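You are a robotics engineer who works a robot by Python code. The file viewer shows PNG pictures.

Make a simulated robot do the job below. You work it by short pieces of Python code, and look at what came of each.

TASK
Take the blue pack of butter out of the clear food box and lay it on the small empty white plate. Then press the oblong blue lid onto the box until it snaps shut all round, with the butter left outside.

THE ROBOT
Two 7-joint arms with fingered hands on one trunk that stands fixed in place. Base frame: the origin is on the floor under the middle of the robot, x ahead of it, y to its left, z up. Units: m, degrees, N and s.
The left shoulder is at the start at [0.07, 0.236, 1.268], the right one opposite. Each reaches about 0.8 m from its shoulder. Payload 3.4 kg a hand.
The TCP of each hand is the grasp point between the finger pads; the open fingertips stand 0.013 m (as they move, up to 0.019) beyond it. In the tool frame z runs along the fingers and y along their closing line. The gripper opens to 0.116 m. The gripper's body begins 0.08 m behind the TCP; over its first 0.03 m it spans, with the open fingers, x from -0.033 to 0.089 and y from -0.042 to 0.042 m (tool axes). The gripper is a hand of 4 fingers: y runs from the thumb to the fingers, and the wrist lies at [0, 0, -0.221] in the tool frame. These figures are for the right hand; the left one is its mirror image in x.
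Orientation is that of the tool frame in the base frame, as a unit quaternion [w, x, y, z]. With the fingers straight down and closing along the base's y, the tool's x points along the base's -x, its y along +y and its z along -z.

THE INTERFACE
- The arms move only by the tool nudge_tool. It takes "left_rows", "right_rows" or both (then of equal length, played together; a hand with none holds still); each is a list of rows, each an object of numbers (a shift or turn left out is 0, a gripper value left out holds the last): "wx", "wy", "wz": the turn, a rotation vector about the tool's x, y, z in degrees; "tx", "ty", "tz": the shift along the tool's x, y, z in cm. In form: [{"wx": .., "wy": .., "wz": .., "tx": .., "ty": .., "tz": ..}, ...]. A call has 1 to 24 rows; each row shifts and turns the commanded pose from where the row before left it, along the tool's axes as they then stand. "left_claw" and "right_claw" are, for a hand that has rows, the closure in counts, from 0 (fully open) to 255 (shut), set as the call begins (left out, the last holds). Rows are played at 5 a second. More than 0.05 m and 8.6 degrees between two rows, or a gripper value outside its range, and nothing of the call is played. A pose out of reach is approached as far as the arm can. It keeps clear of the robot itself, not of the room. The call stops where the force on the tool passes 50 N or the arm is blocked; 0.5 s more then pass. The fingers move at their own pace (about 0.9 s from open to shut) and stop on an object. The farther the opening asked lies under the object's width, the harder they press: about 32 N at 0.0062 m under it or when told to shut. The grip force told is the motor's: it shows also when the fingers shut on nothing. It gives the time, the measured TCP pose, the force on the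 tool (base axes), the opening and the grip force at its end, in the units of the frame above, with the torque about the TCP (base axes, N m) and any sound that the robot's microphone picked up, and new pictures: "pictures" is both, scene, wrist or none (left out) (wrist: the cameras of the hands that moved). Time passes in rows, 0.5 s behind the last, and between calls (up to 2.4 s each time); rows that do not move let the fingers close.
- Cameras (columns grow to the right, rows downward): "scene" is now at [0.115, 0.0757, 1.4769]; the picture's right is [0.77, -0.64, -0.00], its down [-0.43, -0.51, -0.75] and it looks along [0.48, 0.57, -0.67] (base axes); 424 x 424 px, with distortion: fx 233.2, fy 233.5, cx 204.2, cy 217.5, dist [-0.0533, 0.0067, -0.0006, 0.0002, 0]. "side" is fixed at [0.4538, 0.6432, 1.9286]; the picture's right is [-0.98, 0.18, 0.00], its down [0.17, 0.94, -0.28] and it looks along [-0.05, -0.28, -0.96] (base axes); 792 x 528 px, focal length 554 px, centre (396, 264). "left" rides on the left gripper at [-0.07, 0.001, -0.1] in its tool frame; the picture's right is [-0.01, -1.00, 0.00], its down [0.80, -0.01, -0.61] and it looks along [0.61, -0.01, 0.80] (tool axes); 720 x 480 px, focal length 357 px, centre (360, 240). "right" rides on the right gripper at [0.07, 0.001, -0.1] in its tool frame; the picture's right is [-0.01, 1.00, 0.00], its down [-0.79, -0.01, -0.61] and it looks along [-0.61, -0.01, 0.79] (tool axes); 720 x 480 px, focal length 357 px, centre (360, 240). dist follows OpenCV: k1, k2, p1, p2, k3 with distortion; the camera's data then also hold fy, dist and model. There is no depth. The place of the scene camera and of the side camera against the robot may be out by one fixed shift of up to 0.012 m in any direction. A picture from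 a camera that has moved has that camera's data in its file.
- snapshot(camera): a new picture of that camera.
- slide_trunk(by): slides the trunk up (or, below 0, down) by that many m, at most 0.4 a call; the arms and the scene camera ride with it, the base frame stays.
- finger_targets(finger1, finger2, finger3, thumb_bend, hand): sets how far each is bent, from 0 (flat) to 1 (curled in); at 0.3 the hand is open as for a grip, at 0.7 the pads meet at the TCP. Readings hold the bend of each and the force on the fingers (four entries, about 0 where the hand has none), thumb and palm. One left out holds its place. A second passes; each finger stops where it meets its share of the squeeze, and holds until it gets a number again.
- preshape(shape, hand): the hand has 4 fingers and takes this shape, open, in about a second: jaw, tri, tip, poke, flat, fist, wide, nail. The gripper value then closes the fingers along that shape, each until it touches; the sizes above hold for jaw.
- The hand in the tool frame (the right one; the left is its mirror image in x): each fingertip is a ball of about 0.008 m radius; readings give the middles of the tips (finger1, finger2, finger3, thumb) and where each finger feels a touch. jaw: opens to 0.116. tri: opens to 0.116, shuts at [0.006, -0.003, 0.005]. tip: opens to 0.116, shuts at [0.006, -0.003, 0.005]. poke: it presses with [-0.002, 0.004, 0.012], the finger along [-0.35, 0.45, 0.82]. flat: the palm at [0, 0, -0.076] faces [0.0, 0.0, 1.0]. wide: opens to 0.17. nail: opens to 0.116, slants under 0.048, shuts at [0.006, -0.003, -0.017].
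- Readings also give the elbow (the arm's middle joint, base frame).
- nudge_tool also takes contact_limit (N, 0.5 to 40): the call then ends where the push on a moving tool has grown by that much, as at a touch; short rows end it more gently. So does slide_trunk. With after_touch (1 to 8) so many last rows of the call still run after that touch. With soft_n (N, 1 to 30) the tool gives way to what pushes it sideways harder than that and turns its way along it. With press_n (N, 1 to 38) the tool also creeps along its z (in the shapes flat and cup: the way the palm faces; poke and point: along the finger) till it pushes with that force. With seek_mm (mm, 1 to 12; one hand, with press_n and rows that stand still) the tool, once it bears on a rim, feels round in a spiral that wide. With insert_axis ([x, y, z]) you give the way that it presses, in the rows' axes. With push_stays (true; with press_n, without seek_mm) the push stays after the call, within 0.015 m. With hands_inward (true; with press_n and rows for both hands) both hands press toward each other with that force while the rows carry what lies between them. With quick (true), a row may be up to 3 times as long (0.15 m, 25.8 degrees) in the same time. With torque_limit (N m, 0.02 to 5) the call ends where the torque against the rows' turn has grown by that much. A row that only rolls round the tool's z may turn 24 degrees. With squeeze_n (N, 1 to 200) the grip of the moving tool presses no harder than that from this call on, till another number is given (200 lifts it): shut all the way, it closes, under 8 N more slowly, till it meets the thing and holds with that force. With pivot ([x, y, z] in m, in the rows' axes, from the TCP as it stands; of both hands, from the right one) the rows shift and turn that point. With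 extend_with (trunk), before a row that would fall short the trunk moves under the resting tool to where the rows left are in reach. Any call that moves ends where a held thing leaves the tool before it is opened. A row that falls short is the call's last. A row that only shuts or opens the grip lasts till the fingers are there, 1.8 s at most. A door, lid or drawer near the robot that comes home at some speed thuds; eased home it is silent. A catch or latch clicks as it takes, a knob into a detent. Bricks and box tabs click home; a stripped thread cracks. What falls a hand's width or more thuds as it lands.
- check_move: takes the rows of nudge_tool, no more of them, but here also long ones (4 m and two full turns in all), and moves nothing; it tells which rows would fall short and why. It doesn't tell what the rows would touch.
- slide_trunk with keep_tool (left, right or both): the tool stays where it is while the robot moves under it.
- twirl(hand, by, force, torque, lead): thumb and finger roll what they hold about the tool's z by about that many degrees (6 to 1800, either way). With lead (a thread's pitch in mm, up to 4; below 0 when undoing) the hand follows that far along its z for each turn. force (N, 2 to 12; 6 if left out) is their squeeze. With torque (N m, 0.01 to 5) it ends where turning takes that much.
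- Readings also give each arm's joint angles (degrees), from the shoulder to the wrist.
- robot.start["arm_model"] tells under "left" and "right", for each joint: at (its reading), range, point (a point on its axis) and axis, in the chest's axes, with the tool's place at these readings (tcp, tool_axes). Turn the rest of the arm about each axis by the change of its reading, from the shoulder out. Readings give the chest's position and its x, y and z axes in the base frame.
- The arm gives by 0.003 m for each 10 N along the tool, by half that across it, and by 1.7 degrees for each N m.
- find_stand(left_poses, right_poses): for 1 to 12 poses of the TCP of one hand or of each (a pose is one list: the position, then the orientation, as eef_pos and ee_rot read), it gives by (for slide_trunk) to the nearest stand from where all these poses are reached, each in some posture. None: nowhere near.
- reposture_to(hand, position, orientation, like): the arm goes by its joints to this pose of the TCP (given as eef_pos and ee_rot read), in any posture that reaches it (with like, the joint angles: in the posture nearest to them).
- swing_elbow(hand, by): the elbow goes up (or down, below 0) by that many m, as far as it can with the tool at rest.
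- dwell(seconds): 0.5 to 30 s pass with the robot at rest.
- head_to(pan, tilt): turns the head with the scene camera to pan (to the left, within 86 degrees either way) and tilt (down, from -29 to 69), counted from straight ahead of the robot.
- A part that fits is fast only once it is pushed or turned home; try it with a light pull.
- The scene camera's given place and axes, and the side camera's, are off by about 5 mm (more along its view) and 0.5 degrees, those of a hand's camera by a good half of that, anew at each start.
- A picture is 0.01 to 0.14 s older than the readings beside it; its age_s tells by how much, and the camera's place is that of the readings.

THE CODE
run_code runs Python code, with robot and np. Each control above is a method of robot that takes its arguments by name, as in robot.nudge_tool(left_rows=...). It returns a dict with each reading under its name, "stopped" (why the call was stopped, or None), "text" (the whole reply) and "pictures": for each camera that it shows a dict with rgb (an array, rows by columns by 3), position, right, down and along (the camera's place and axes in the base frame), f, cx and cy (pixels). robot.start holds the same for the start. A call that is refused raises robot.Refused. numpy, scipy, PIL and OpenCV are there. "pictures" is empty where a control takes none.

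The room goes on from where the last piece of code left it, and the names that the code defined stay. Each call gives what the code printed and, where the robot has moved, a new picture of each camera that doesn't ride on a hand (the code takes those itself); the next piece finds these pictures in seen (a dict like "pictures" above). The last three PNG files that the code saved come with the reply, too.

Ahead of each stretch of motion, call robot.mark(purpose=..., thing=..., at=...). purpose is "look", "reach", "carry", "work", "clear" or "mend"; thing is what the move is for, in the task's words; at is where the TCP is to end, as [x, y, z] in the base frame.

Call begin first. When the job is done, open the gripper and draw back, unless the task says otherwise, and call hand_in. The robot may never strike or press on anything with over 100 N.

Request:
begin()

```text
The code runs in /workdir/runs/start0.
time: 0.0
left_eef_pos: [0.3779, 0.4436, 1.1538]
left_ee_rot: [-0.001, 0.0, 1.0, -0.001]
left_ft_force: [0.0, -0.1, -0.4]
left_ft_torque: [-0.03, 0.0, 0.02]
left_finger_gap: 0.1159
left_grasp_force: 0.1
left_shape: jaw
left_bend: [0.3, 0.3, 0.3, 0.3]
left_finger forces: [0.0, 0.0, 0.1, 0.1, 0.0, 0.1]
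left_fingertips: [[-0.0192, 0.0659, 0.005], [0.0192, 0.066, 0.0058], [0.0187, -0.0657, 0.0049], [-0.0188, -0.066, 0.0047]]
left_joint angles: [14.5, 110.7, -7.8, 108.7, -68.8, 90.3, -75.2]
left_elbow: [0.0742, 0.494, 1.3629]
right_eef_pos: [0.4559, 0.0501, 1.158]
right_ee_rot: [0.0, -0.001, 1.0, -0.001]
right_ft_force: [-0.6, -0.4, 0.2]
right_ft_torque: [-0.04, 0.0, -0.03]
right_finger_gap: 0.1155
right_grasp_force: 0.0
right_shape: jaw
right_bend: [0.3, 0.3, 0.3, 0.3]
right_finger forces: [0.0, 0.0, 0.1, 0.1, 0.1, 0.1]
right_fingertips: [[0.0192, 0.0662, 0.0049], [-0.0183, 0.0654, 0.005], [-0.0193, -0.0657, 0.0053], [0.0194, -0.067, 0.0046]]
right_joint angles: [92.0, 2.5, -71.9, 76.3, -92.5, 108.1, 163.7]
right_elbow: [0.3409, -0.2192, 1.2859]
trunk travel left (down, up): [-0.775, 0.165]
chest position: [0.0039, 0.0029, 1.2672]
chest axes: [[1.0, 0.0, -0.0024], [0.0, 1.0, -0.0018], [0.0024, 0.0018, 1.0]]
head pan, tilt: [50.0, 41.7]
at 0 s; pictures: scene, side
```

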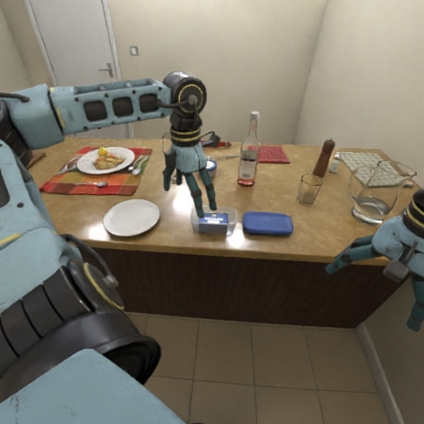

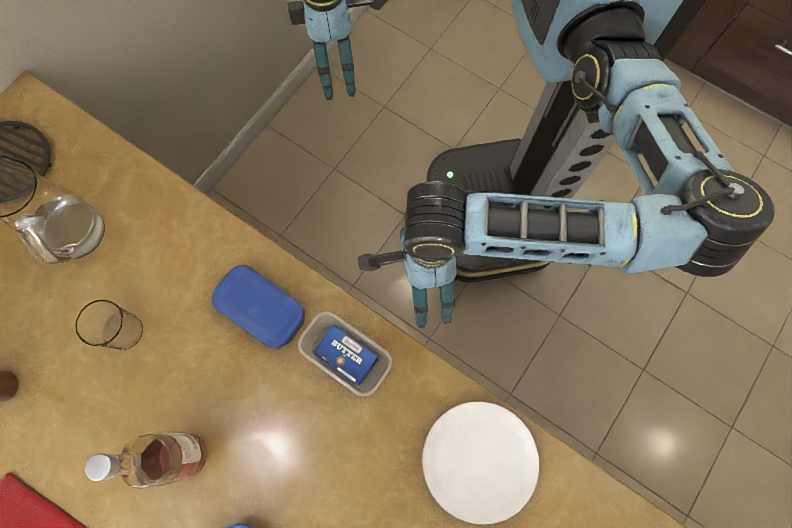

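```python
import numpy as np, cv2, json
from PIL import Image
print(robot.start.keys())
for k,v in robot.start['pictures'].items():
    print(k,{a:(b if a!='rgb' else b.shape) for a,b in v.items()})
print(robot.start['arm_model'])
S={}
for c in ['scene','side','left','right']:
    r=robot.snapshot(camera=c)
    S[c]=r['pictures'][c]
    print(c,{a:(b if a!='rgb' else b.shape) for a,b in S[c].items()})
def crop(p,x0,y0,x1,y1,s,name):
    im=Image.fromarray(p['rgb'][y0:y1,x0:x1]).resize(((x1-x0)*s,(y1-y0)*s),Image.BICUBIC); im.save(name)
Image.fromarray(S['left']['rgb']).save('left0.png')
crop(S['side'],190,240,430,420,5,'side0.png')
crop(S['scene'],90,170,310,260,6,'scene0.png')
```

```text
dict_keys(['stopped', 'text', 'time', 'left_eef_pos', 'left_ee_rot', 'left_ft_force', 'left_ft_torque', 'left_finger_gap', 'left_grasp_force', 'left_shape', 'left_bend', 'left_finger forces', 'left_fingertips', 'left_joint angles', 'left_elbow', 'right_eef_pos', 'right_ee_rot', 'right_ft_force', 'right_ft_torque', 'right_finger_gap', 'right_grasp_force', 'right_shape', 'right_bend', 'right_finger forces', 'right_fingertips', 'right_joint angles', 'right_elbow', 'trunk travel left (down, up)', 'chest position', 'chest axes', 'head pan, tilt', 'pictures', 'arm_model'])
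scene {'position': array([0.115 , 0.0757, 1.4769]), 'right': array([ 7.655e-01, -6.434e-01, -7.000e-04]), 'down': array([-0.4295, -0.5102, -0.7452]), 'along': array([ 0.4791,  0.5707, -0.6669]), 'f': 233.2, 'cx': 204.2, 'cy': 217.5, 'fy': 233.5, 'dist': array([-0.0533,  0.0067, -0.0006,  0.0002,  0.    ]), 'model': 'radial', 'age_s': 0.036, 'rgb': (424, 424, 3)}
right {'position': array([0.3863, 0.0525, 1.2564]), 'right': array([ 8.4e-03,  1.0e+00, -7.0e-04]), 'down': array([ 0.7949, -0.0063,  0.6067]), 'along': array([ 0.6067, -0.0058, -0.795 ]), 'f': 356.7, 'cx': 360.0, 'cy': 240.0, 'age_s': 0.035, 'rgb': (480, 720, 3)}
left {'position': array([0.4472, 0.4437, 1.2542]), 'right': array([ 9.9e-03, -1.0e+00, -1.0e-04]), 'down': array([-0.794 , -0.008 ,  0.6078]), 'along': array([-0.6078, -0.006 , -0.794 ]), 'f': 356.7, 'cx': 360.0, 'cy': 240.0, 'age_s': 0.023, 'rgb': (480, 720, 3)}
side {'position': array([0.4538, 0.6432, 1.9286]), 'right': array([-0.9844,  0.1761,  0.    ]), 'down': array([ 0.169 ,  0.945 , -0.2802]), 'along': array([-0.0493, -0.2758, -0.96  ]), 'f': 553.7, 'cx': 396.0, 'cy': 264.0, 'age_s': 0.036, 'rgb': (528, 792, 3)}
{'left': {'at': [14.45, 110.66, -7.85, 108.74, -68.75, 90.35, -75.22], 'range': [[-66.0, 170.0], [-23.0, 147.0], [-147.0, 147.0], [2.0, 144.0], [-164.0, 164.0], [-115.0, 115.0], [-172.0, 172.0]], 'point': [[0.067, 0.1669, 0.0005], [0.067, 0.2338, 0.0007], [0.0597, 0.3106, 0.0288], [0.0711, 0.491, 0.0981], [0.1717, 0.492, 0.1095], [0.3712, 0.4394, 0.1114], [0.3714, 0.4395, 0.0564]], 'axis': [[0.0, -1.0, -0.0018], [0.9678, -0.0004, 0.2519], [0.0889, -0.9351, -0.3431], [0.1014, 0.3512, -0.9308], [-0.9669, 0.255, -0.0091], [0.255, 0.9669, 0.0033], [-0.0037, -0.0025, 1.0]], 'slides': [False, False, False, False, False, False, False], 'tcp': [0.372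, 0.4399, -0.1101], 'tool_axes': [[-1.0, -0.0002, -0.0037], [-0.0002, 1.0, 0.0025], [0.0037, 0.0025, -1.0]]}, 'right': {'at': [91.97, 2.5, -71.87, 76.27, -92.53, 108.09, 163.68], 'range': [[-66.0, 170.0], [-23.0, 147.0], [-147.0, 147.0], [2.0, 144.0], [-164.0, 164.0], [-115.0, 115.0], [-172.0, 172.0]], 'point': [[0.067, -0.1714, -0.0001], [0.067, -0.2383, -0.0002], [0.1489, -0.2419, 0.0028], [0.3409, -0.2231, 0.0189], [0.3943, -0.1422, 0.0482], [0.4492, 0.0459, 0.113], [0.4495, 0.046, 0.058]], 'axis': [[0.0, -1.0, -0.0018], [0.0368, 0.0018, -0.9993], [0.9984, -0.0437, 0.0367], [-0.0486, -0.3125, 0.9487], [0.2661, 0.9114, 0.3138], [-0.9596, 0.2812, -0.0029], [0.0038, 0.0026, -1.0]], 'slides': [False, False, False, False, False, False, False], 'tcp': [0.4501, 0.0464, -0.1084], 'tool_axes': [[-1.0, 0.0002, -0.0038], [0.0002, 1.0, 0.0026], [0.0038, 0.0026, -1.0]]}}
scene {'position': array([0.115 , 0.0757, 1.4769]), 'right': array([ 7.655e-01, -6.434e-01, -7.000e-04]), 'down': array([-0.4295, -0.5102, -0.7452]), 'along': array([ 0.4791,  0.5707, -0.6669]), 'f': 233.2, 'cx': 204.2, 'cy': 217.5, 'fy': 233.5, 'dist': array([-0.0533,  0.0067, -0.0006,  0.0002,  0.    ]), 'model': 'radial', 'age_s': 0.036, 'rgb': (424, 424, 3)}
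side {'position': array([0.4538, 0.6432, 1.9286]), 'right': array([-0.9844,  0.1761,  0.    ]), 'down': array([ 0.169 ,  0.945 , -0.2802]), 'along': array([-0.0493, -0.2758, -0.96  ]), 'f': 553.7, 'cx': 396.0, 'cy': 264.0, 'age_s': 0.036, 'rgb': (528, 792, 3)}
left {'position': array([0.4472, 0.4437, 1.2542]), 'right': array([ 9.9e-03, -1.0e+00, -1.0e-04]), 'down': array([-0.794 , -0.008 ,  0.6078]), 'along': array([-0.6078, -0.006 , -0.794 ]), 'f': 356.7, 'cx': 360.0, 'cy': 240.0, 'age_s': 0.023, 'rgb': (480, 720, 3)}
right {'position': array([0.3863, 0.0525, 1.2564]), 'right': array([ 8.4e-03,  1.0e+00, -7.0e-04]), 'down': array([ 0.7949, -0.0063,  0.6067]), 'along': array([ 0.6067, -0.0058, -0.795 ]), 'f': 356.7, 'cx': 360.0, 'cy': 240.0, 'age_s': 0.035, 'rgb': (480, 720, 3)}
at 0 s; pictures: left0.png, side0.png, scene0.png
```

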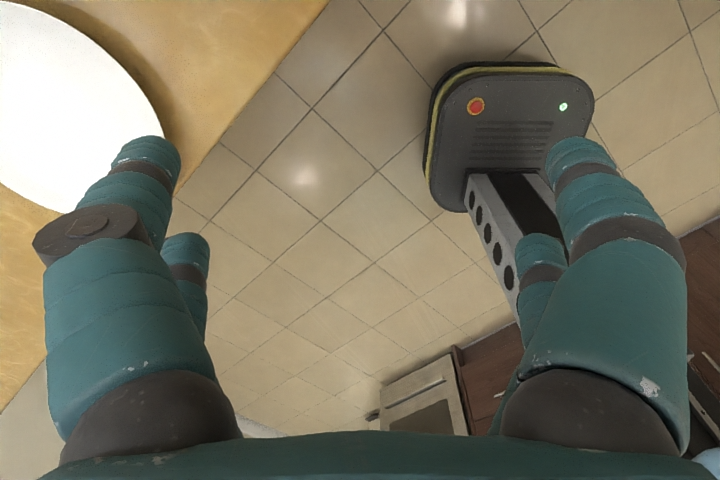

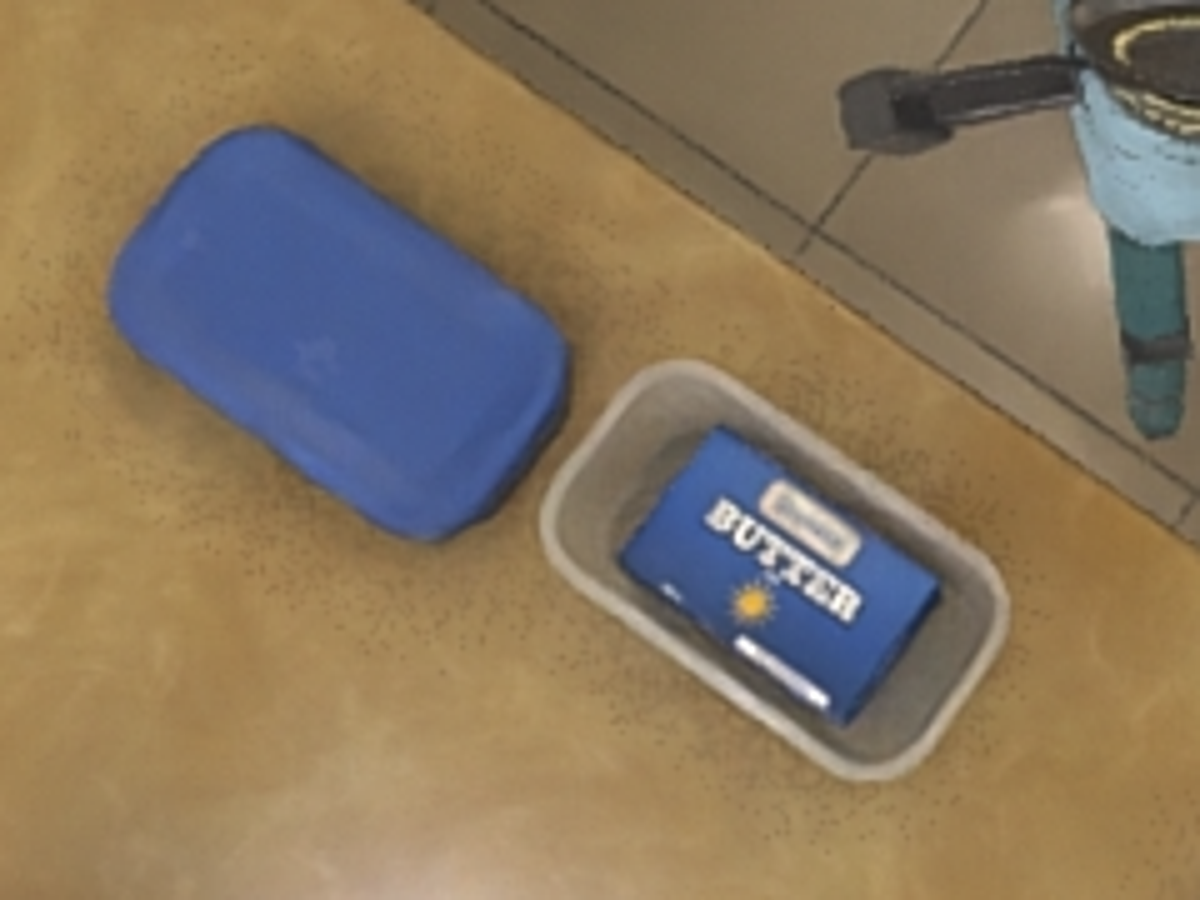

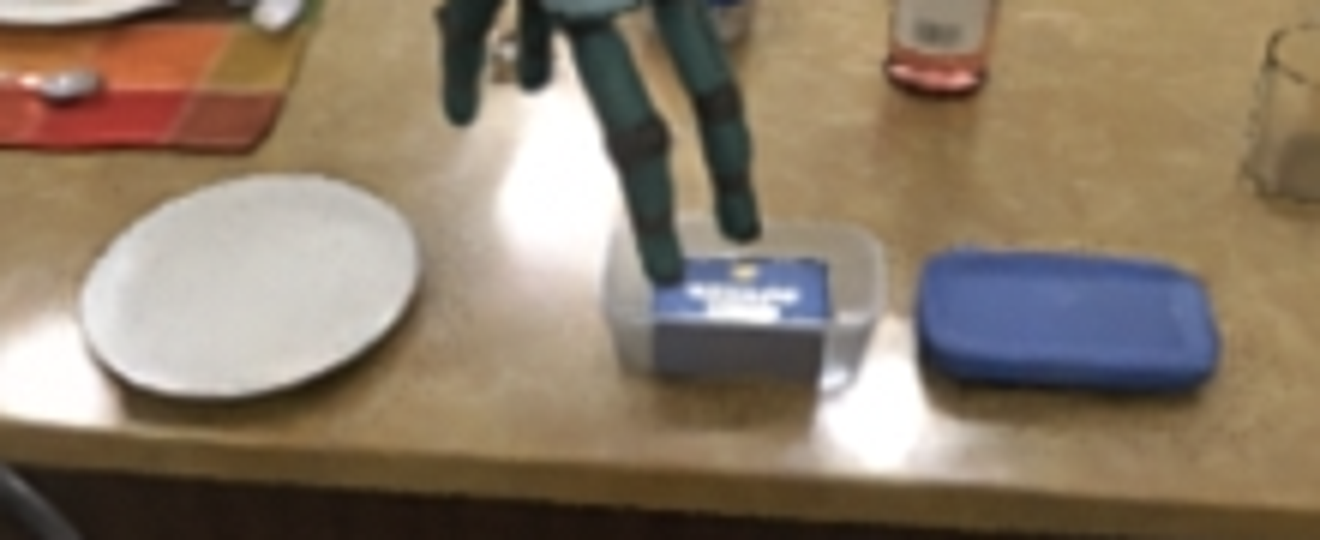

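```python
from scipy.spatial.transform import Rotation as Rot
from scipy.optimize import least_squares
def ray(p,u,v):
    fy=p.get('fy',p['f'])
    if 'dist' in p:
        K=np.array([[p['f'],0,p['cx']],[0,fy,p['cy']],[0,0,1.]])
        x,y=cv2.undistortPoints(np.array([[[u,v]]],float),K,np.array(p['dist'],float))[0,0]
    else:
        x=(u-p['cx'])/p['f'];y=(v-p['cy'])/fy
    d=x*np.array(p['right'])+y*np.array(p['down'])+np.array(p['along'])
    return np.array(p['position']),d/np.linalg.norm(d)
def onz(p,u,v,z):
    o,d=ray(p,u,v); return o+d*(z-o[2])/d[2]
def proj(p,X):
    X=np.atleast_2d(X)-np.array(p['position'])
    z=X@np.array(p['along']);x=X@np.array(p['right'])/z;y=X@np.array(p['down'])/z
    if 'dist' in p:
        k1,k2,p1,p2,k3=p['dist'];r2=x*x+y*y;g=1+k1*r2+k2*r2**2+k3*r2**3
        x,y=x*g+2*p1*x*y+p2*(r2+2*x*x),y*g+p1*(r2+2*y*y)+2*p2*x*y
    return np.c_[p['f']*x+p['cx'],p.get('fy',p['f'])*y+p['cy']]
def tri(obs):
    A=np.zeros((3,3));b=np.zeros(3);R=[]
    for p,u,v in obs:
        o,d=ray(p,u,v);M=np.eye(3)-np.outer(d,d);A+=M;b+=M@o;R.append((o,M))
    X=np.linalg.solve(A,b)
    return X,[round(float(np.linalg.norm(M@(X-o))),4) for o,M in R]
sd=lambda x,y:(S['side'],190+x/5-0.5+0.5,240+y/5)
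sc=lambda x,y:(S['scene'],90+x/6,170+y/6)
print('sun',tri([sd(752,603),sc(743,271)]))
print('butter corner far right(scene)',tri([sd(620,556),sc(828,261)]))
print('lid centre',tri([sd(335,330),sc(1068,305)]))
print('plate centre',tri([(S['side'],481,462),sc(250,285)]))
print('bottle cap',tri([(S['side'],99,467),(S['scene'],254.5,112.5)]))
for z in [0.85,0.88,0.9,0.92,0.95]:
    print(z,'edge side',onz(S['side'],30,71,z),onz(S['side'],200,191,z),onz(S['side'],660,522,z))
    print(z,'edge scene',onz(*sc(0,415),z),onz(*sc(600,455),z),onz(*sc(1300,505),z))
Image.fromarray(S['right']['rgb']).save('right0.png')
crop(S['scene'],0,0,424,424,3,'scene_full.png')
```

```text
sun (array([0.5304646 , 0.51812377, 0.94540411]), [0.0004, 0.0004])
butter corner far right(scene) (array([0.57426203, 0.49336791, 0.94494613]), [0.0002, 0.0002])
lid centre (array([0.66900657, 0.38952976, 0.9269818 ]), [0.0003, 0.0003])
plate centre (array([0.318788  , 0.72905351, 0.91210066]), [0.0009, 0.0009])
bottle cap (array([0.8208564 , 0.62848892, 1.20339672]), [0.0023, 0.0023])
0.85 edge side [ 1.13234155 -0.25936868  0.85      ] [0.7773352  0.10250218 0.85      ] [0.01871687 0.88896647 0.85      ]
0.85 edge scene [0.16486141 0.79218905 0.85      ] [0.42973491 0.52923335 0.85      ] [0.7142641  0.23814535 0.85      ]
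0.88 edge side [ 1.11346871 -0.23426479  0.88      ] [0.76833644 0.11754106 0.88      ] [0.0308182  0.88213076 0.88      ]
0.88 edge scene [0.16247531 0.75790181 0.88      ] [0.41467342 0.50752973 0.88      ] [0.6855866  0.23037161 0.88      ]
0.9 edge side [ 1.10088682 -0.21752886  0.9       ] [0.76233727 0.12756698 0.9       ] [0.03888575 0.87757362 0.9       ]
0.9 edge scene [0.16088458 0.73504365 0.9       ] [0.40463243 0.49306065 0.9       ] [0.66646827 0.22518911 0.9       ]
0.92 edge side [ 1.08830492 -0.20079293  0.92      ] [0.7563381 0.1375929 0.92     ] [0.04695331 0.87301648 0.92      ]
0.92 edge scene [0.15929385 0.71218549 0.92      ] [0.39459143 0.47859157 0.92      ] [0.64734994 0.22000661 0.92      ]
0.95 edge side [ 1.06943208 -0.17568903  0.95      ] [0.74733935 0.15263178 0.95      ] [0.05905464 0.86618078 0.95      ]
0.95 edge scene [0.15690776 0.67789824 0.95      ] [0.37952994 0.45688795 0.95      ] [0.61867244 0.21223287 0.95      ]
at 0 s; pictures: right0.png, scene_full.png
```

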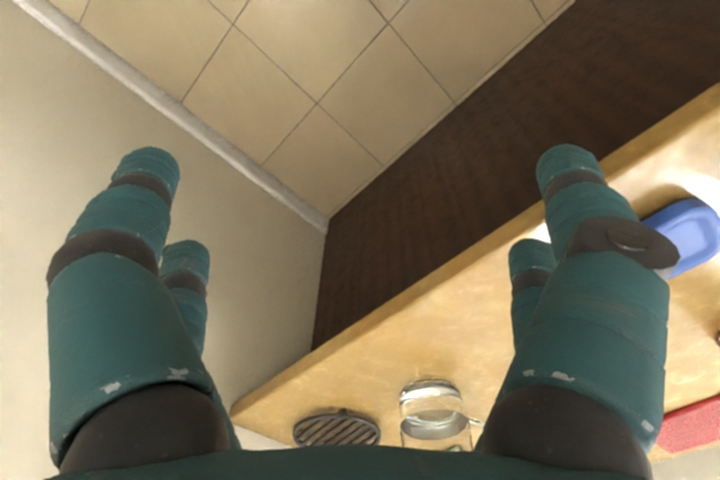

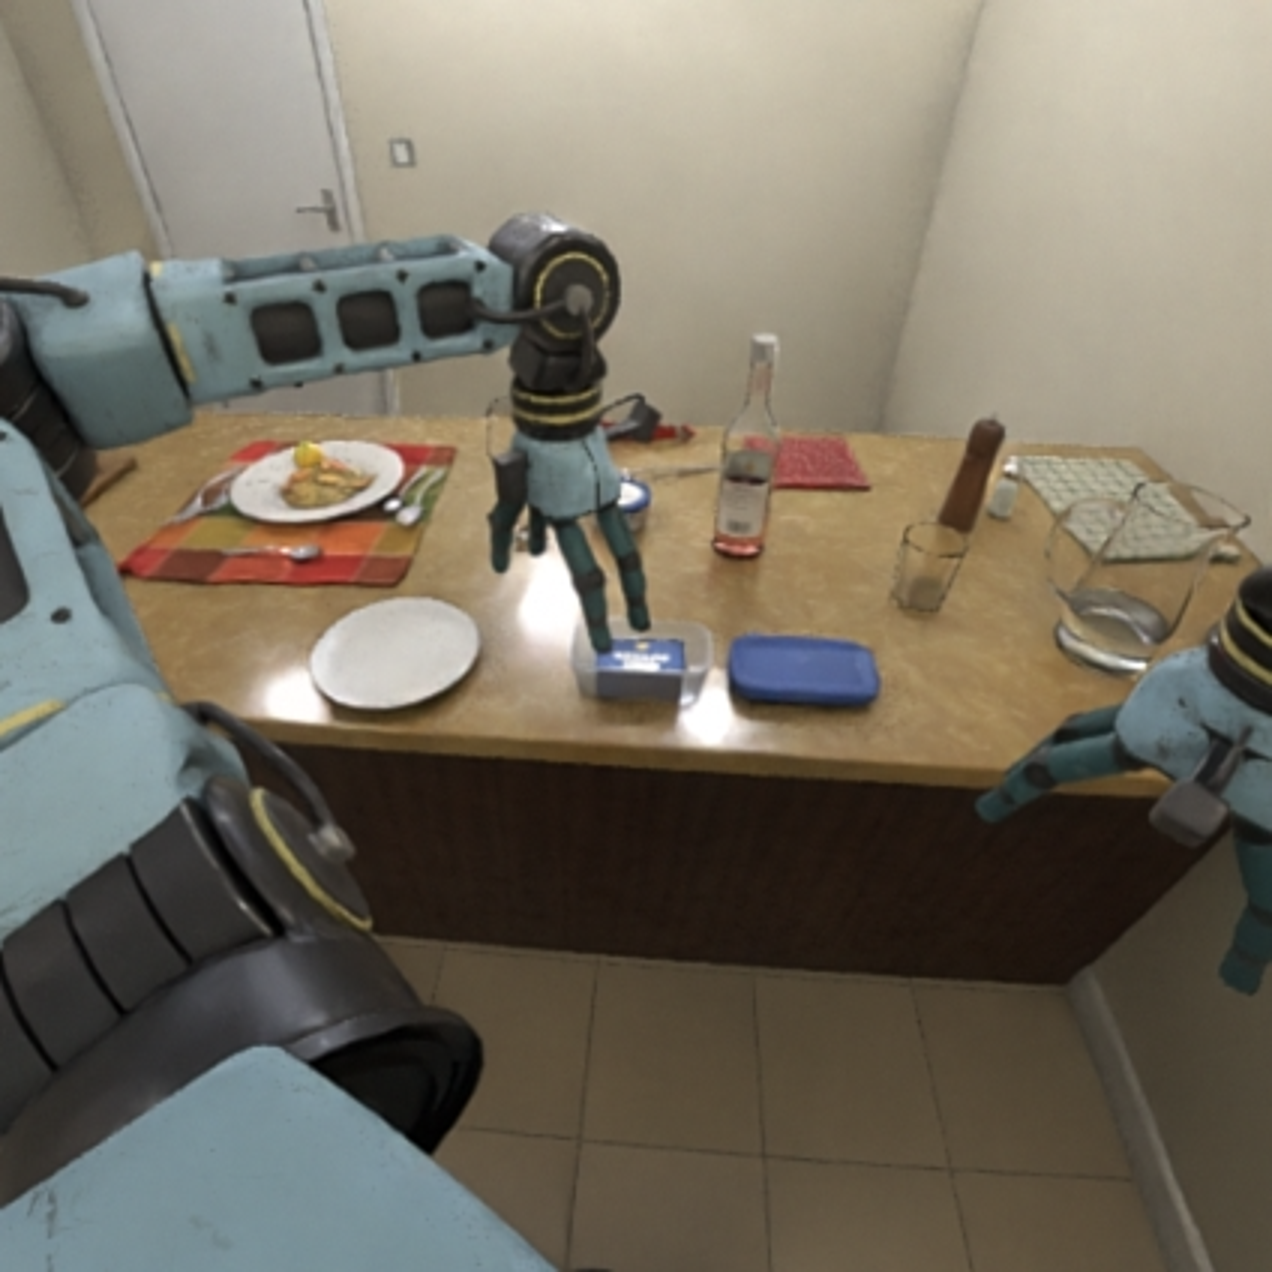

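```python
def avg(cam,n=8):
    ps=[robot.snapshot(camera=cam)['pictures'][cam] for _ in range(n)]
    p=dict(ps[-1]);p['rgb']=np.mean([q['rgb'].astype(float) for q in ps],0).round().astype(np.uint8);return p
A={c:avg(c,4) for c in ['scene','side']}
B=[onz(*sd(*c),0.945) for c in [(720,426),(941,580),(843,722),(620,556)]]
print(np.round(B,4)); 
for i in range(4):
    d=B[(i+1)%4]-B[i];print(np.linalg.norm(d),np.degrees(np.arctan2(d[1],d[0])))
print(np.mean(B,0))
def ortho(p,c,ang,z,w,h,res=0.00025):
    # top view: image right = direction ang, image up = ang+90
    e1=np.array([np.cos(np.radians(ang)),np.sin(np.radians(ang)),0]);e2=np.array([-e1[1],e1[0],0])
    nx,ny=int(w/res),int(h/res)
    gx,gy=np.meshgrid((np.arange(nx)-nx/2)*res,-(np.arange(ny)-ny/2)*res)
    X=np.array([c[0],c[1],z])+gx.reshape(-1,1)*e1+gy.reshape(-1,1)*e2
    uv=proj(p,X).astype(np.float32)
    im=cv2.remap(p['rgb'],uv[:,0].reshape(ny,nx)-0.5,uv[:,1].reshape(ny,nx)-0.5,cv2.INTER_CUBIC)
    return im
def grid(im,res=0.00025,step=0.01):
    im=im.copy();ny,nx=im.shape[:2];s=step/res
    for i in range(-40,41):
        x=int(round(nx/2+i*s));y=int(round(ny/2-i*s))
        col=(255,0,0) if i%5==0 else (0,255,0)
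        if 0<=x<nx:
            im[::4,x]=col; cv2.putText(im,str(i),(x+2,12),0,0.4,(255,255,255),1)
        if 0<=y<ny:
            im[y,::4]=col; cv2.putText(im,str(i),(2,y-2),0,0.4,(255,255,255),1)
    return im
c0=np.mean(B,0)
a=grid(ortho(A['side'],c0,-45,0.96,0.22,0.14));b=grid(ortho(A['scene'],c0,-45,0.96,0.22,0.14))
Image.fromarray(np.vstack([a,b])).save('o_box.png')
a=grid(ortho(A['side'],[0.669,0.3895],-45,0.92,0.22,0.14));b=grid(ortho(A['scene'],[0.669,0.3895],-45,0.92,0.22,0.14))
Image.fromarray(np.vstack([a,b])).save('o_lid.png')
crop(A['scene'],180,195,300,245,11,'scene1.png')
```

```text
[[0.5328 0.4536 0.945 ]
 [0.464  0.5216 0.945 ]
 [0.5058 0.564  0.945 ]
 [0.5744 0.4933 0.945 ]]
0.09678138019391466 135.3287346783823
0.05952874261205617 45.42497911906439
0.09853873996309467 -45.867199969817165
0.05749528676533008 -136.30170831505828
[0.51923846 0.50810437 0.945     ]
at 0 s; pictures: o_box.png, o_lid.png, scene1.png
```

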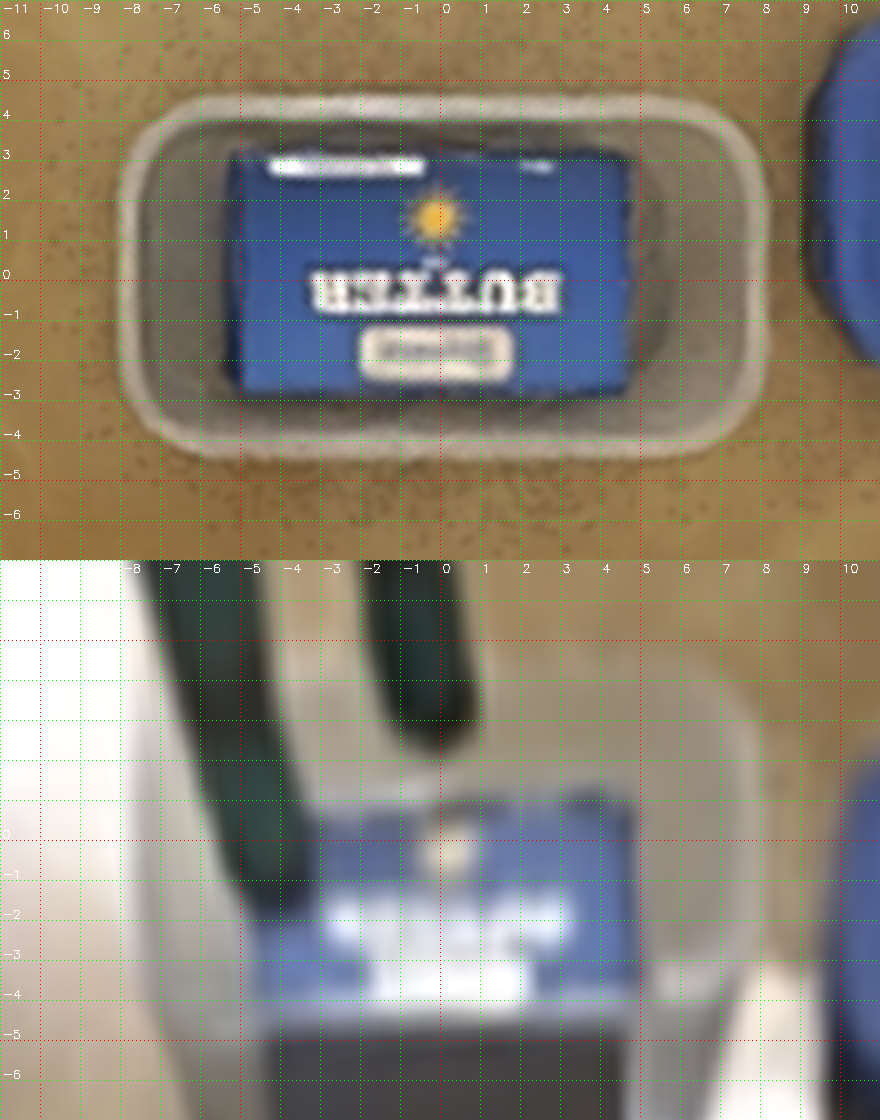

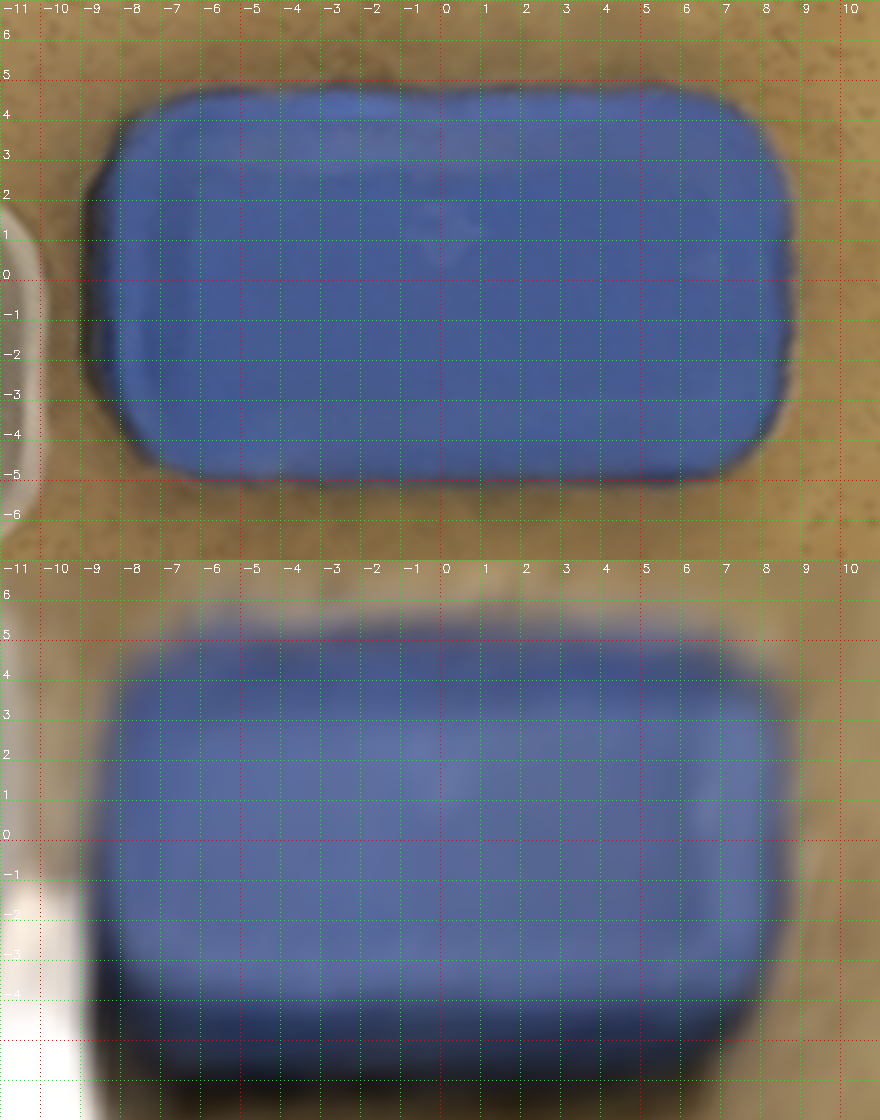

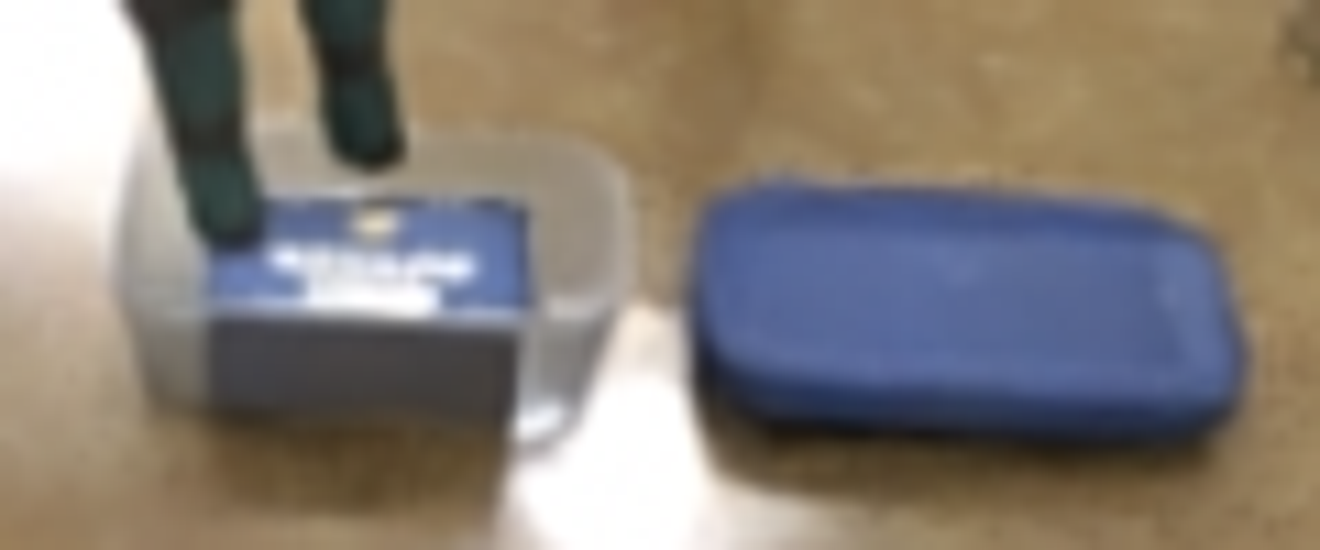

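```python
def Rq(q): return Rot.from_quat([q[1],q[2],q[3],q[0]]).as_matrix()
def qR(R):
    x,y,z,w=Rot.from_matrix(R).as_quat();return [float(w),float(x),float(y),float(z)]
def Rdown(yaw):
    y=np.array([np.cos(np.radians(yaw)),np.sin(np.radians(yaw)),0]);z=np.array([0,0,-1.]);return np.c_[np.cross(y,z),y,z]
def tips(r,h='left'):
    return np.array(r[h+'_eef_pos'])+np.array(r[h+'_fingertips'])@Rq(r[h+'_ee_rot']).T
st=robot.start
def over(p,pts,box,s,rad=0.008):
    x0,y0,x1,y1=box
    im=np.array(Image.fromarray(p['rgb'][y0:y1,x0:x1]).resize(((x1-x0)*s,(y1-y0)*s),Image.BICUBIC))
    for X in pts:
        u,v=proj(p,X)[0];d=(X-p['position'])@p['along']
        cv2.circle(im,(int((u-x0)*s),int((v-y0)*s)),max(1,int(rad*p['f']/d*s)),(255,0,0),1)
    return im
a=over(A['side'],tips(st),(390,250,470,340),7);b=over(A['side'],tips(st,'right'),(295,20,375,110),7)
Image.fromarray(np.hstack([a,b])).save('t1.png')
a=over(A['scene'],tips(st),(150,135,230,225),7);b=over(A['scene'],tips(st,'right'),(320,220,400,310),7)
Image.fromarray(np.hstack([a,b])).save('t2.png')
Image.fromarray(over(S['left'],tips(st),(0,0,720,480),2)).save('t3.png')
e1=np.array([1,-1,0])/2**.5;e2=np.array([1,1,0])/2**.5;ez=np.array([0,0,1.])
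def pose(p,R): return [float(v) for v in p]+qR(R)
def fs(ps):
    r=robot.find_stand(left_poses=ps); return r['text']
print(fs([pose([0.519,0.508,0.935],Rdown(135)),pose([0.519,0.508,1.03],Rdown(135)),pose([0.319,0.729,0.935],Rdown(135)),pose([0.319,0.729,1.0],Rdown(135))]))
L=np.array([0.669,0.3895,0.915])
for s,th,ph in [(0,0,0),(0.03,0,0),(0.03,10,0),(0.02,10,5),(0,10,5),(0,15,5),(0,20,0),(0,25,0),(0,0,10),(0,0,13)]:
    R=Rot.from_rotvec(-np.radians(th)*e2+np.radians(ph)*e1).as_matrix()@Rdown(45)
    w=L-s*e1-0.221*R[:,2]
    print(s,th,ph,np.round(w,3),round(np.hypot(w[0]-0.071,w[1]-0.2367),4),fs([pose(L-s*e1,R)]))
```

```text
by: None
0 0 0 [0.669 0.39  1.136] 0.6172 by: None
0.03 0 0 [0.648 0.411 1.136] 0.6025 by: None
0.03 10 0 [0.621 0.438 1.133] 0.5853 by: None
0.02 10 5 [0.614 0.417 1.132] 0.5724 by: None
0 10 5 [0.628 0.403 1.132] 0.5816 by: None
0 15 5 [0.615 0.416 1.128] 0.5731 by: None
0 20 0 [0.616 0.443 1.123] 0.5823 by: None
0 25 0 [0.603 0.456 1.115] 0.5752 by: None
0 0 10 [0.642 0.362 1.133] 0.5845 by: None
0 0 13 [0.634 0.354 1.13 ] 0.575 by: None
at 0 s; pictures: scene, side, t1.png, t2.png, t3.png
```

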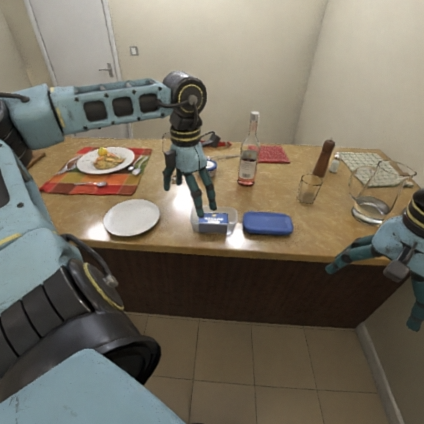

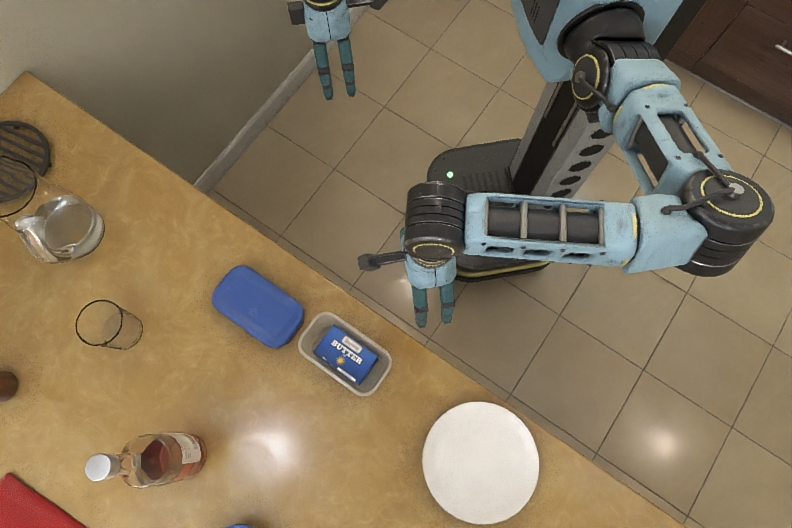

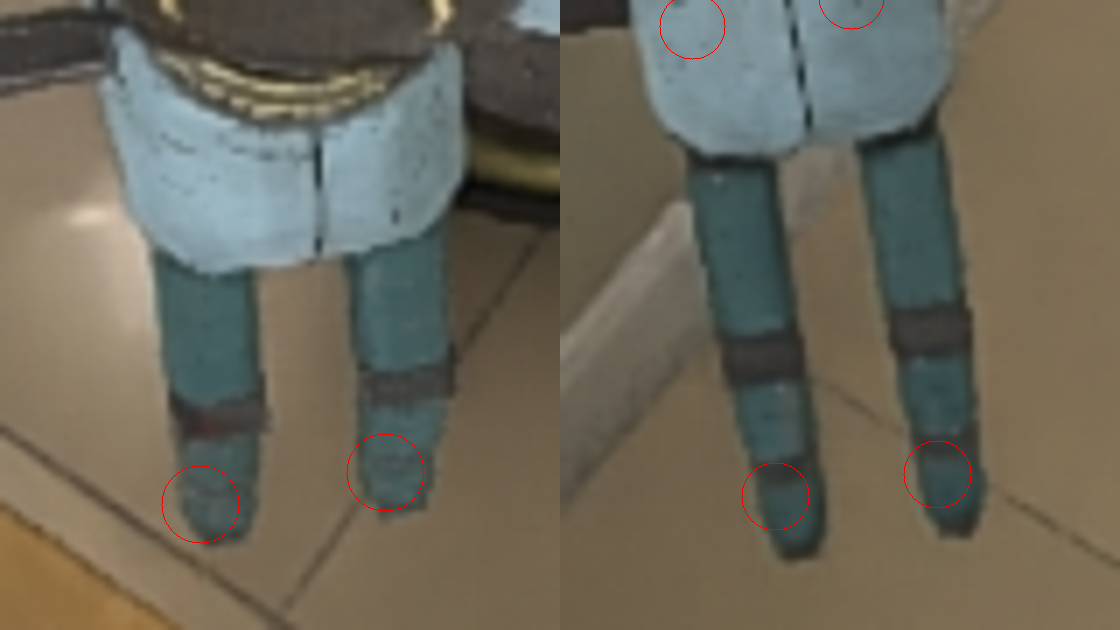

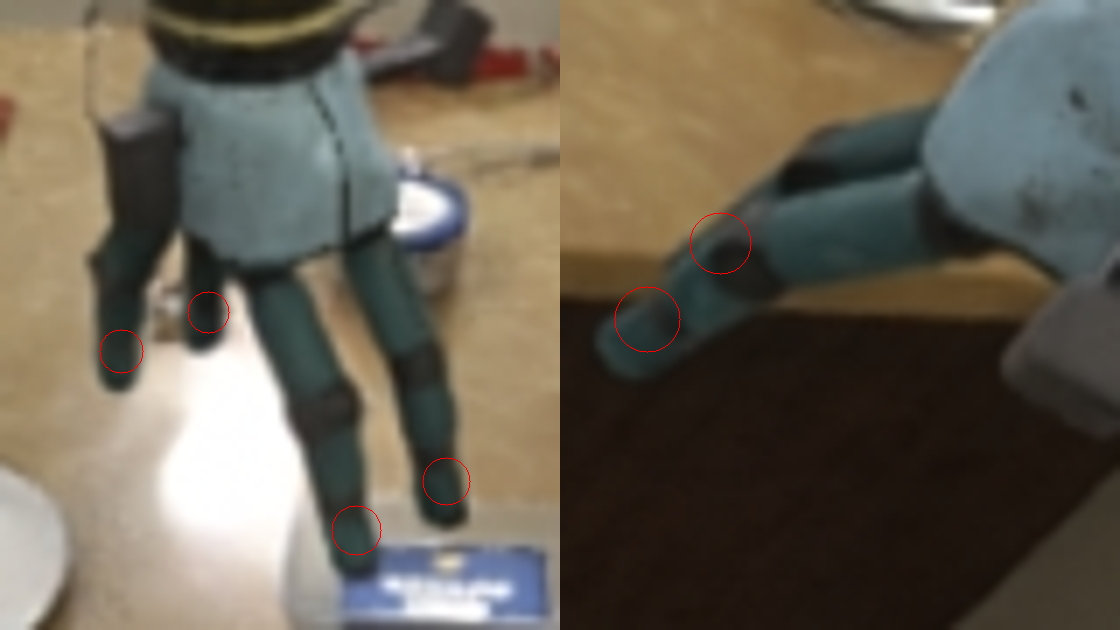

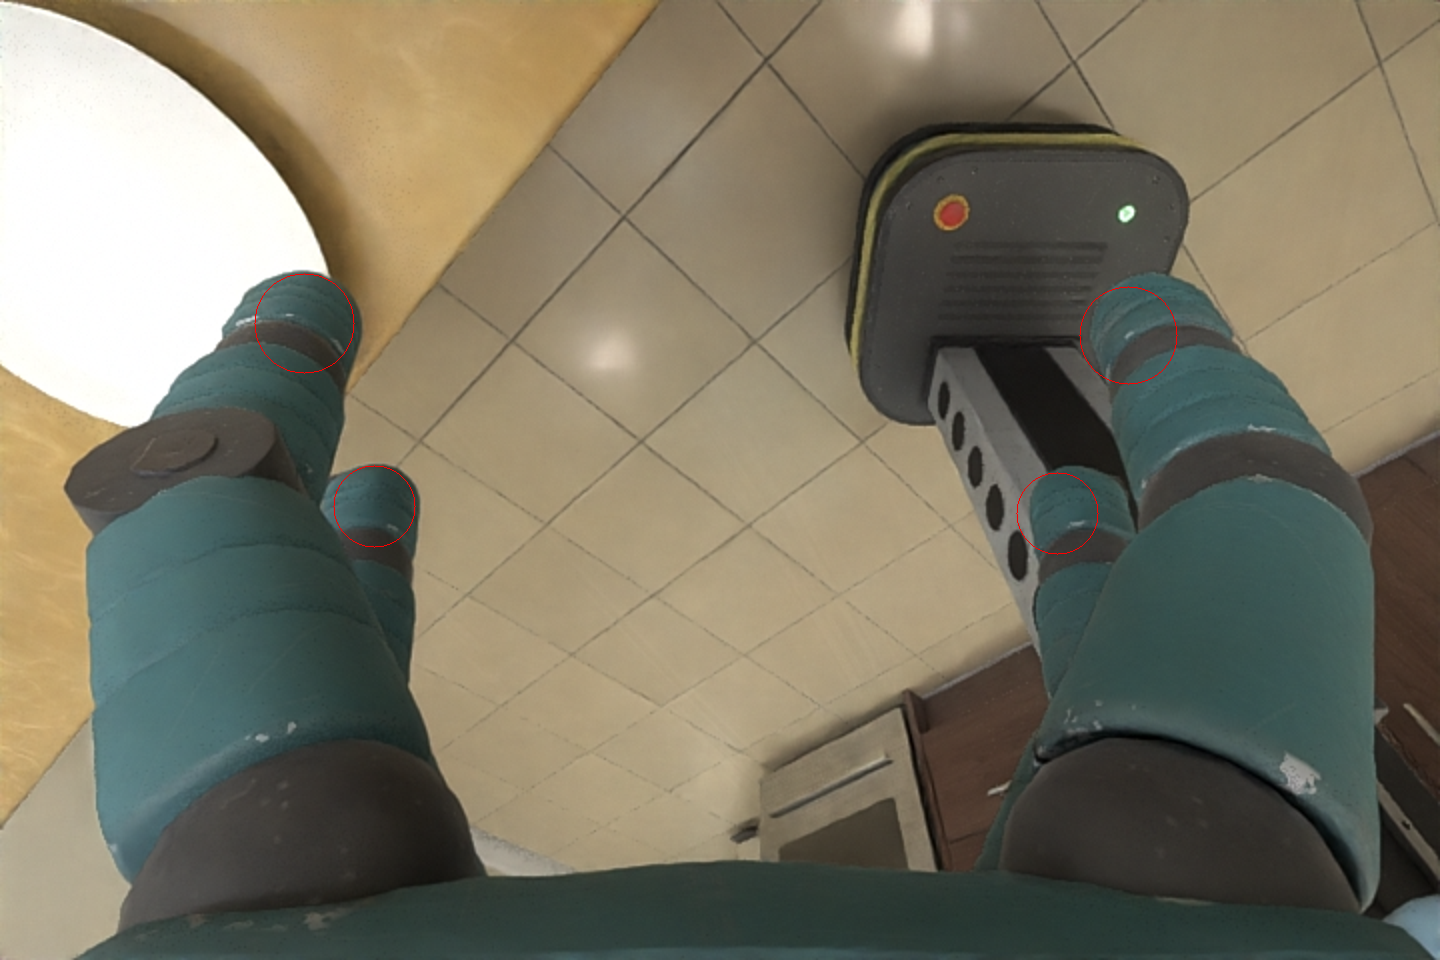

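```python
def rows_from(p0,R0,poses):
    rows=[];p,R=np.array(p0,float),R0
    for q,Q in poses:
        t=R.T@(np.array(q)-p)*100;w=np.degrees(Rot.from_matrix(R.T@Q).as_rotvec())
        rows.append(dict(tx=float(t[0]),ty=float(t[1]),tz=float(t[2]),wx=float(w[0]),wy=float(w[1]),wz=float(w[2])))
        p,R=np.array(q,float),Q
    return rows
p0=np.array(st['left_eef_pos']);R0=Rq(st['left_ee_rot'])
for nm,p in [('box',[0.519,0.508,0.935]),('boxup',[0.519,0.508,1.03]),('plate',[0.319,0.729,0.935]),('plateup',[0.319,0.729,1.0]),('plate near',[0.31,0.71,0.935])]:
    print(nm,fs([pose(p,Rdown(135))]))
    print(robot.check_move(left_rows=rows_from(p0,R0,[(p,Rdown(135))]))['text'])
for s,th,ph in [(0,0,0),(0.02,10,5),(0,25,0),(0,30,0),(0,35,0),(0,0,15),(0,0,20)]:
    R=Rot.from_rotvec(-np.radians(th)*e2+np.radians(ph)*e1).as_matrix()@Rdown(45)
    w=L-s*e1-0.221*R[:,2]
    print(s,th,ph,np.round(w,3),round(np.hypot(w[0]-0.071,w[1]-0.2367),4),fs([pose(L-s*e1,R)]))
    print(robot.check_move(left_rows=rows_from(p0,R0,[(L-s*e1,R)]))['text'])
```

```text
box by: -0.1
every row is in reach
left fingertips at the last pose, as now bent (base frame): [[0.484, 0.568, 0.932], [0.457, 0.541, 0.932], [0.551, 0.448, 0.932], [0.578, 0.475, 0.932]]
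boxup by: 0.0
every row is in reach
left fingertips at the last pose, as now bent (base frame): [[0.484, 0.568, 1.027], [0.457, 0.541, 1.027], [0.551, 0.447, 1.027], [0.577, 0.474, 1.027]]
plate by: None
every row is in reach
left fingertips at the last pose, as now bent (base frame): [[0.284, 0.789, 0.932], [0.257, 0.762, 0.932], [0.351, 0.669, 0.932], [0.378, 0.695, 0.932]]
plateup by: None
every row is in reach
left fingertips at the last pose, as now bent (base frame): [[0.284, 0.789, 0.997], [0.257, 0.762, 0.997], [0.351, 0.669, 0.997], [0.377, 0.695, 0.997]]
plate near by: -0.1
every row is in reach
left fingertips at the last pose, as now bent (base frame): [[0.275, 0.77, 0.932], [0.248, 0.743, 0.932], [0.342, 0.65, 0.932], [0.369, 0.676, 0.932]]
0 0 0 [0.669 0.39  1.136] 0.6172 by: None
left hand would fall short: row 1 (row 1: the arm is stretched; short by 0.064 m and 8.0 degrees; no clear posture reaches the last pose from here; it does with the tool turned by [0.0, -30.0, 0.0] degrees about the base axes; with extend_with the robot looks for a place from which the rows are in reach)
left fingertips at the last pose, as now bent (base frame): [[0.728, 0.423, 0.912], [0.701, 0.449, 0.912], [0.608, 0.356, 0.912], [0.634, 0.329, 0.912]]
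0.02 10 5 [0.614 0.417 1.132] 0.5724 by: None
left hand would fall short: row 1 (row 1: the arm is stretched; short by 0.009 m and 1.0 degrees; the last pose is in reach with the trunk moved by -0.05 m; with extend_with the robot looks for a place from which the rows are in reach)
left fingertips at the last pose, as now bent (base frame): [[0.714, 0.437, 0.922], [0.687, 0.463, 0.915], [0.595, 0.37, 0.903], [0.621, 0.343, 0.91]]
0 25 0 [0.603 0.456 1.115] 0.5752 by: None
left hand would fall short: row 1 (row 1: the arm is stretched; short by 0.017 m and 2.0 degrees; the last pose is in reach with the trunk moved by -0.1 m; with extend_with the robot looks for a place from which the rows are in reach)
left fingertips at the last pose, as now bent (base frame): [[0.728, 0.422, 0.921], [0.704, 0.447, 0.905], [0.61, 0.353, 0.905], [0.635, 0.329, 0.921]]
0 30 0 [0.591 0.468 1.106] 0.5689 by: None
left hand would fall short: row 1 (row 1: the arm is stretched; short by 0.012 m and 2.0 degrees; the last pose is in reach with the trunk moved by -0.05 m; with extend_with the robot looks for a place from which the rows are in reach)
left fingertips at the last pose, as now bent (base frame): [[0.728, 0.423, 0.923], [0.704, 0.446, 0.904], [0.611, 0.353, 0.903], [0.634, 0.329, 0.922]]
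0 35 0 [0.579 0.479 1.096] 0.5632 by: None
left hand would fall short: row 1 (row 1: the arm is stretched; short by 0.009 m and 1.0 degrees; the last pose is in reach with the trunk moved by -0.05 m; with extend_with the robot looks for a place from which the rows are in reach)
left fingertips at the last pose, as now bent (base frame): [[0.727, 0.423, 0.924], [0.705, 0.445, 0.903], [0.612, 0.352, 0.902], [0.634, 0.33, 0.924]]
0 0 15 [0.629 0.349 1.128] 0.5688 by: None
left hand would fall short: row 1 (row 1: the arm is stretched; short by 0.006 m and 1.0 degrees; the last pose is in reach with the trunk moved by -0.05 m; with extend_with the robot looks for a place from which the rows are in reach)
left fingertips at the last pose, as now bent (base frame): [[0.727, 0.422, 0.93], [0.7, 0.449, 0.93], [0.61, 0.359, 0.895], [0.637, 0.332, 0.895]]
0 0 20 [0.616 0.336 1.123] 0.5535 by: None
every row is in reach
left fingertips at the last pose, as now bent (base frame): [[0.726, 0.421, 0.935], [0.699, 0.448, 0.935], [0.612, 0.36, 0.89], [0.638, 0.333, 0.89]]
at 0 s; pictures: scene, side
```

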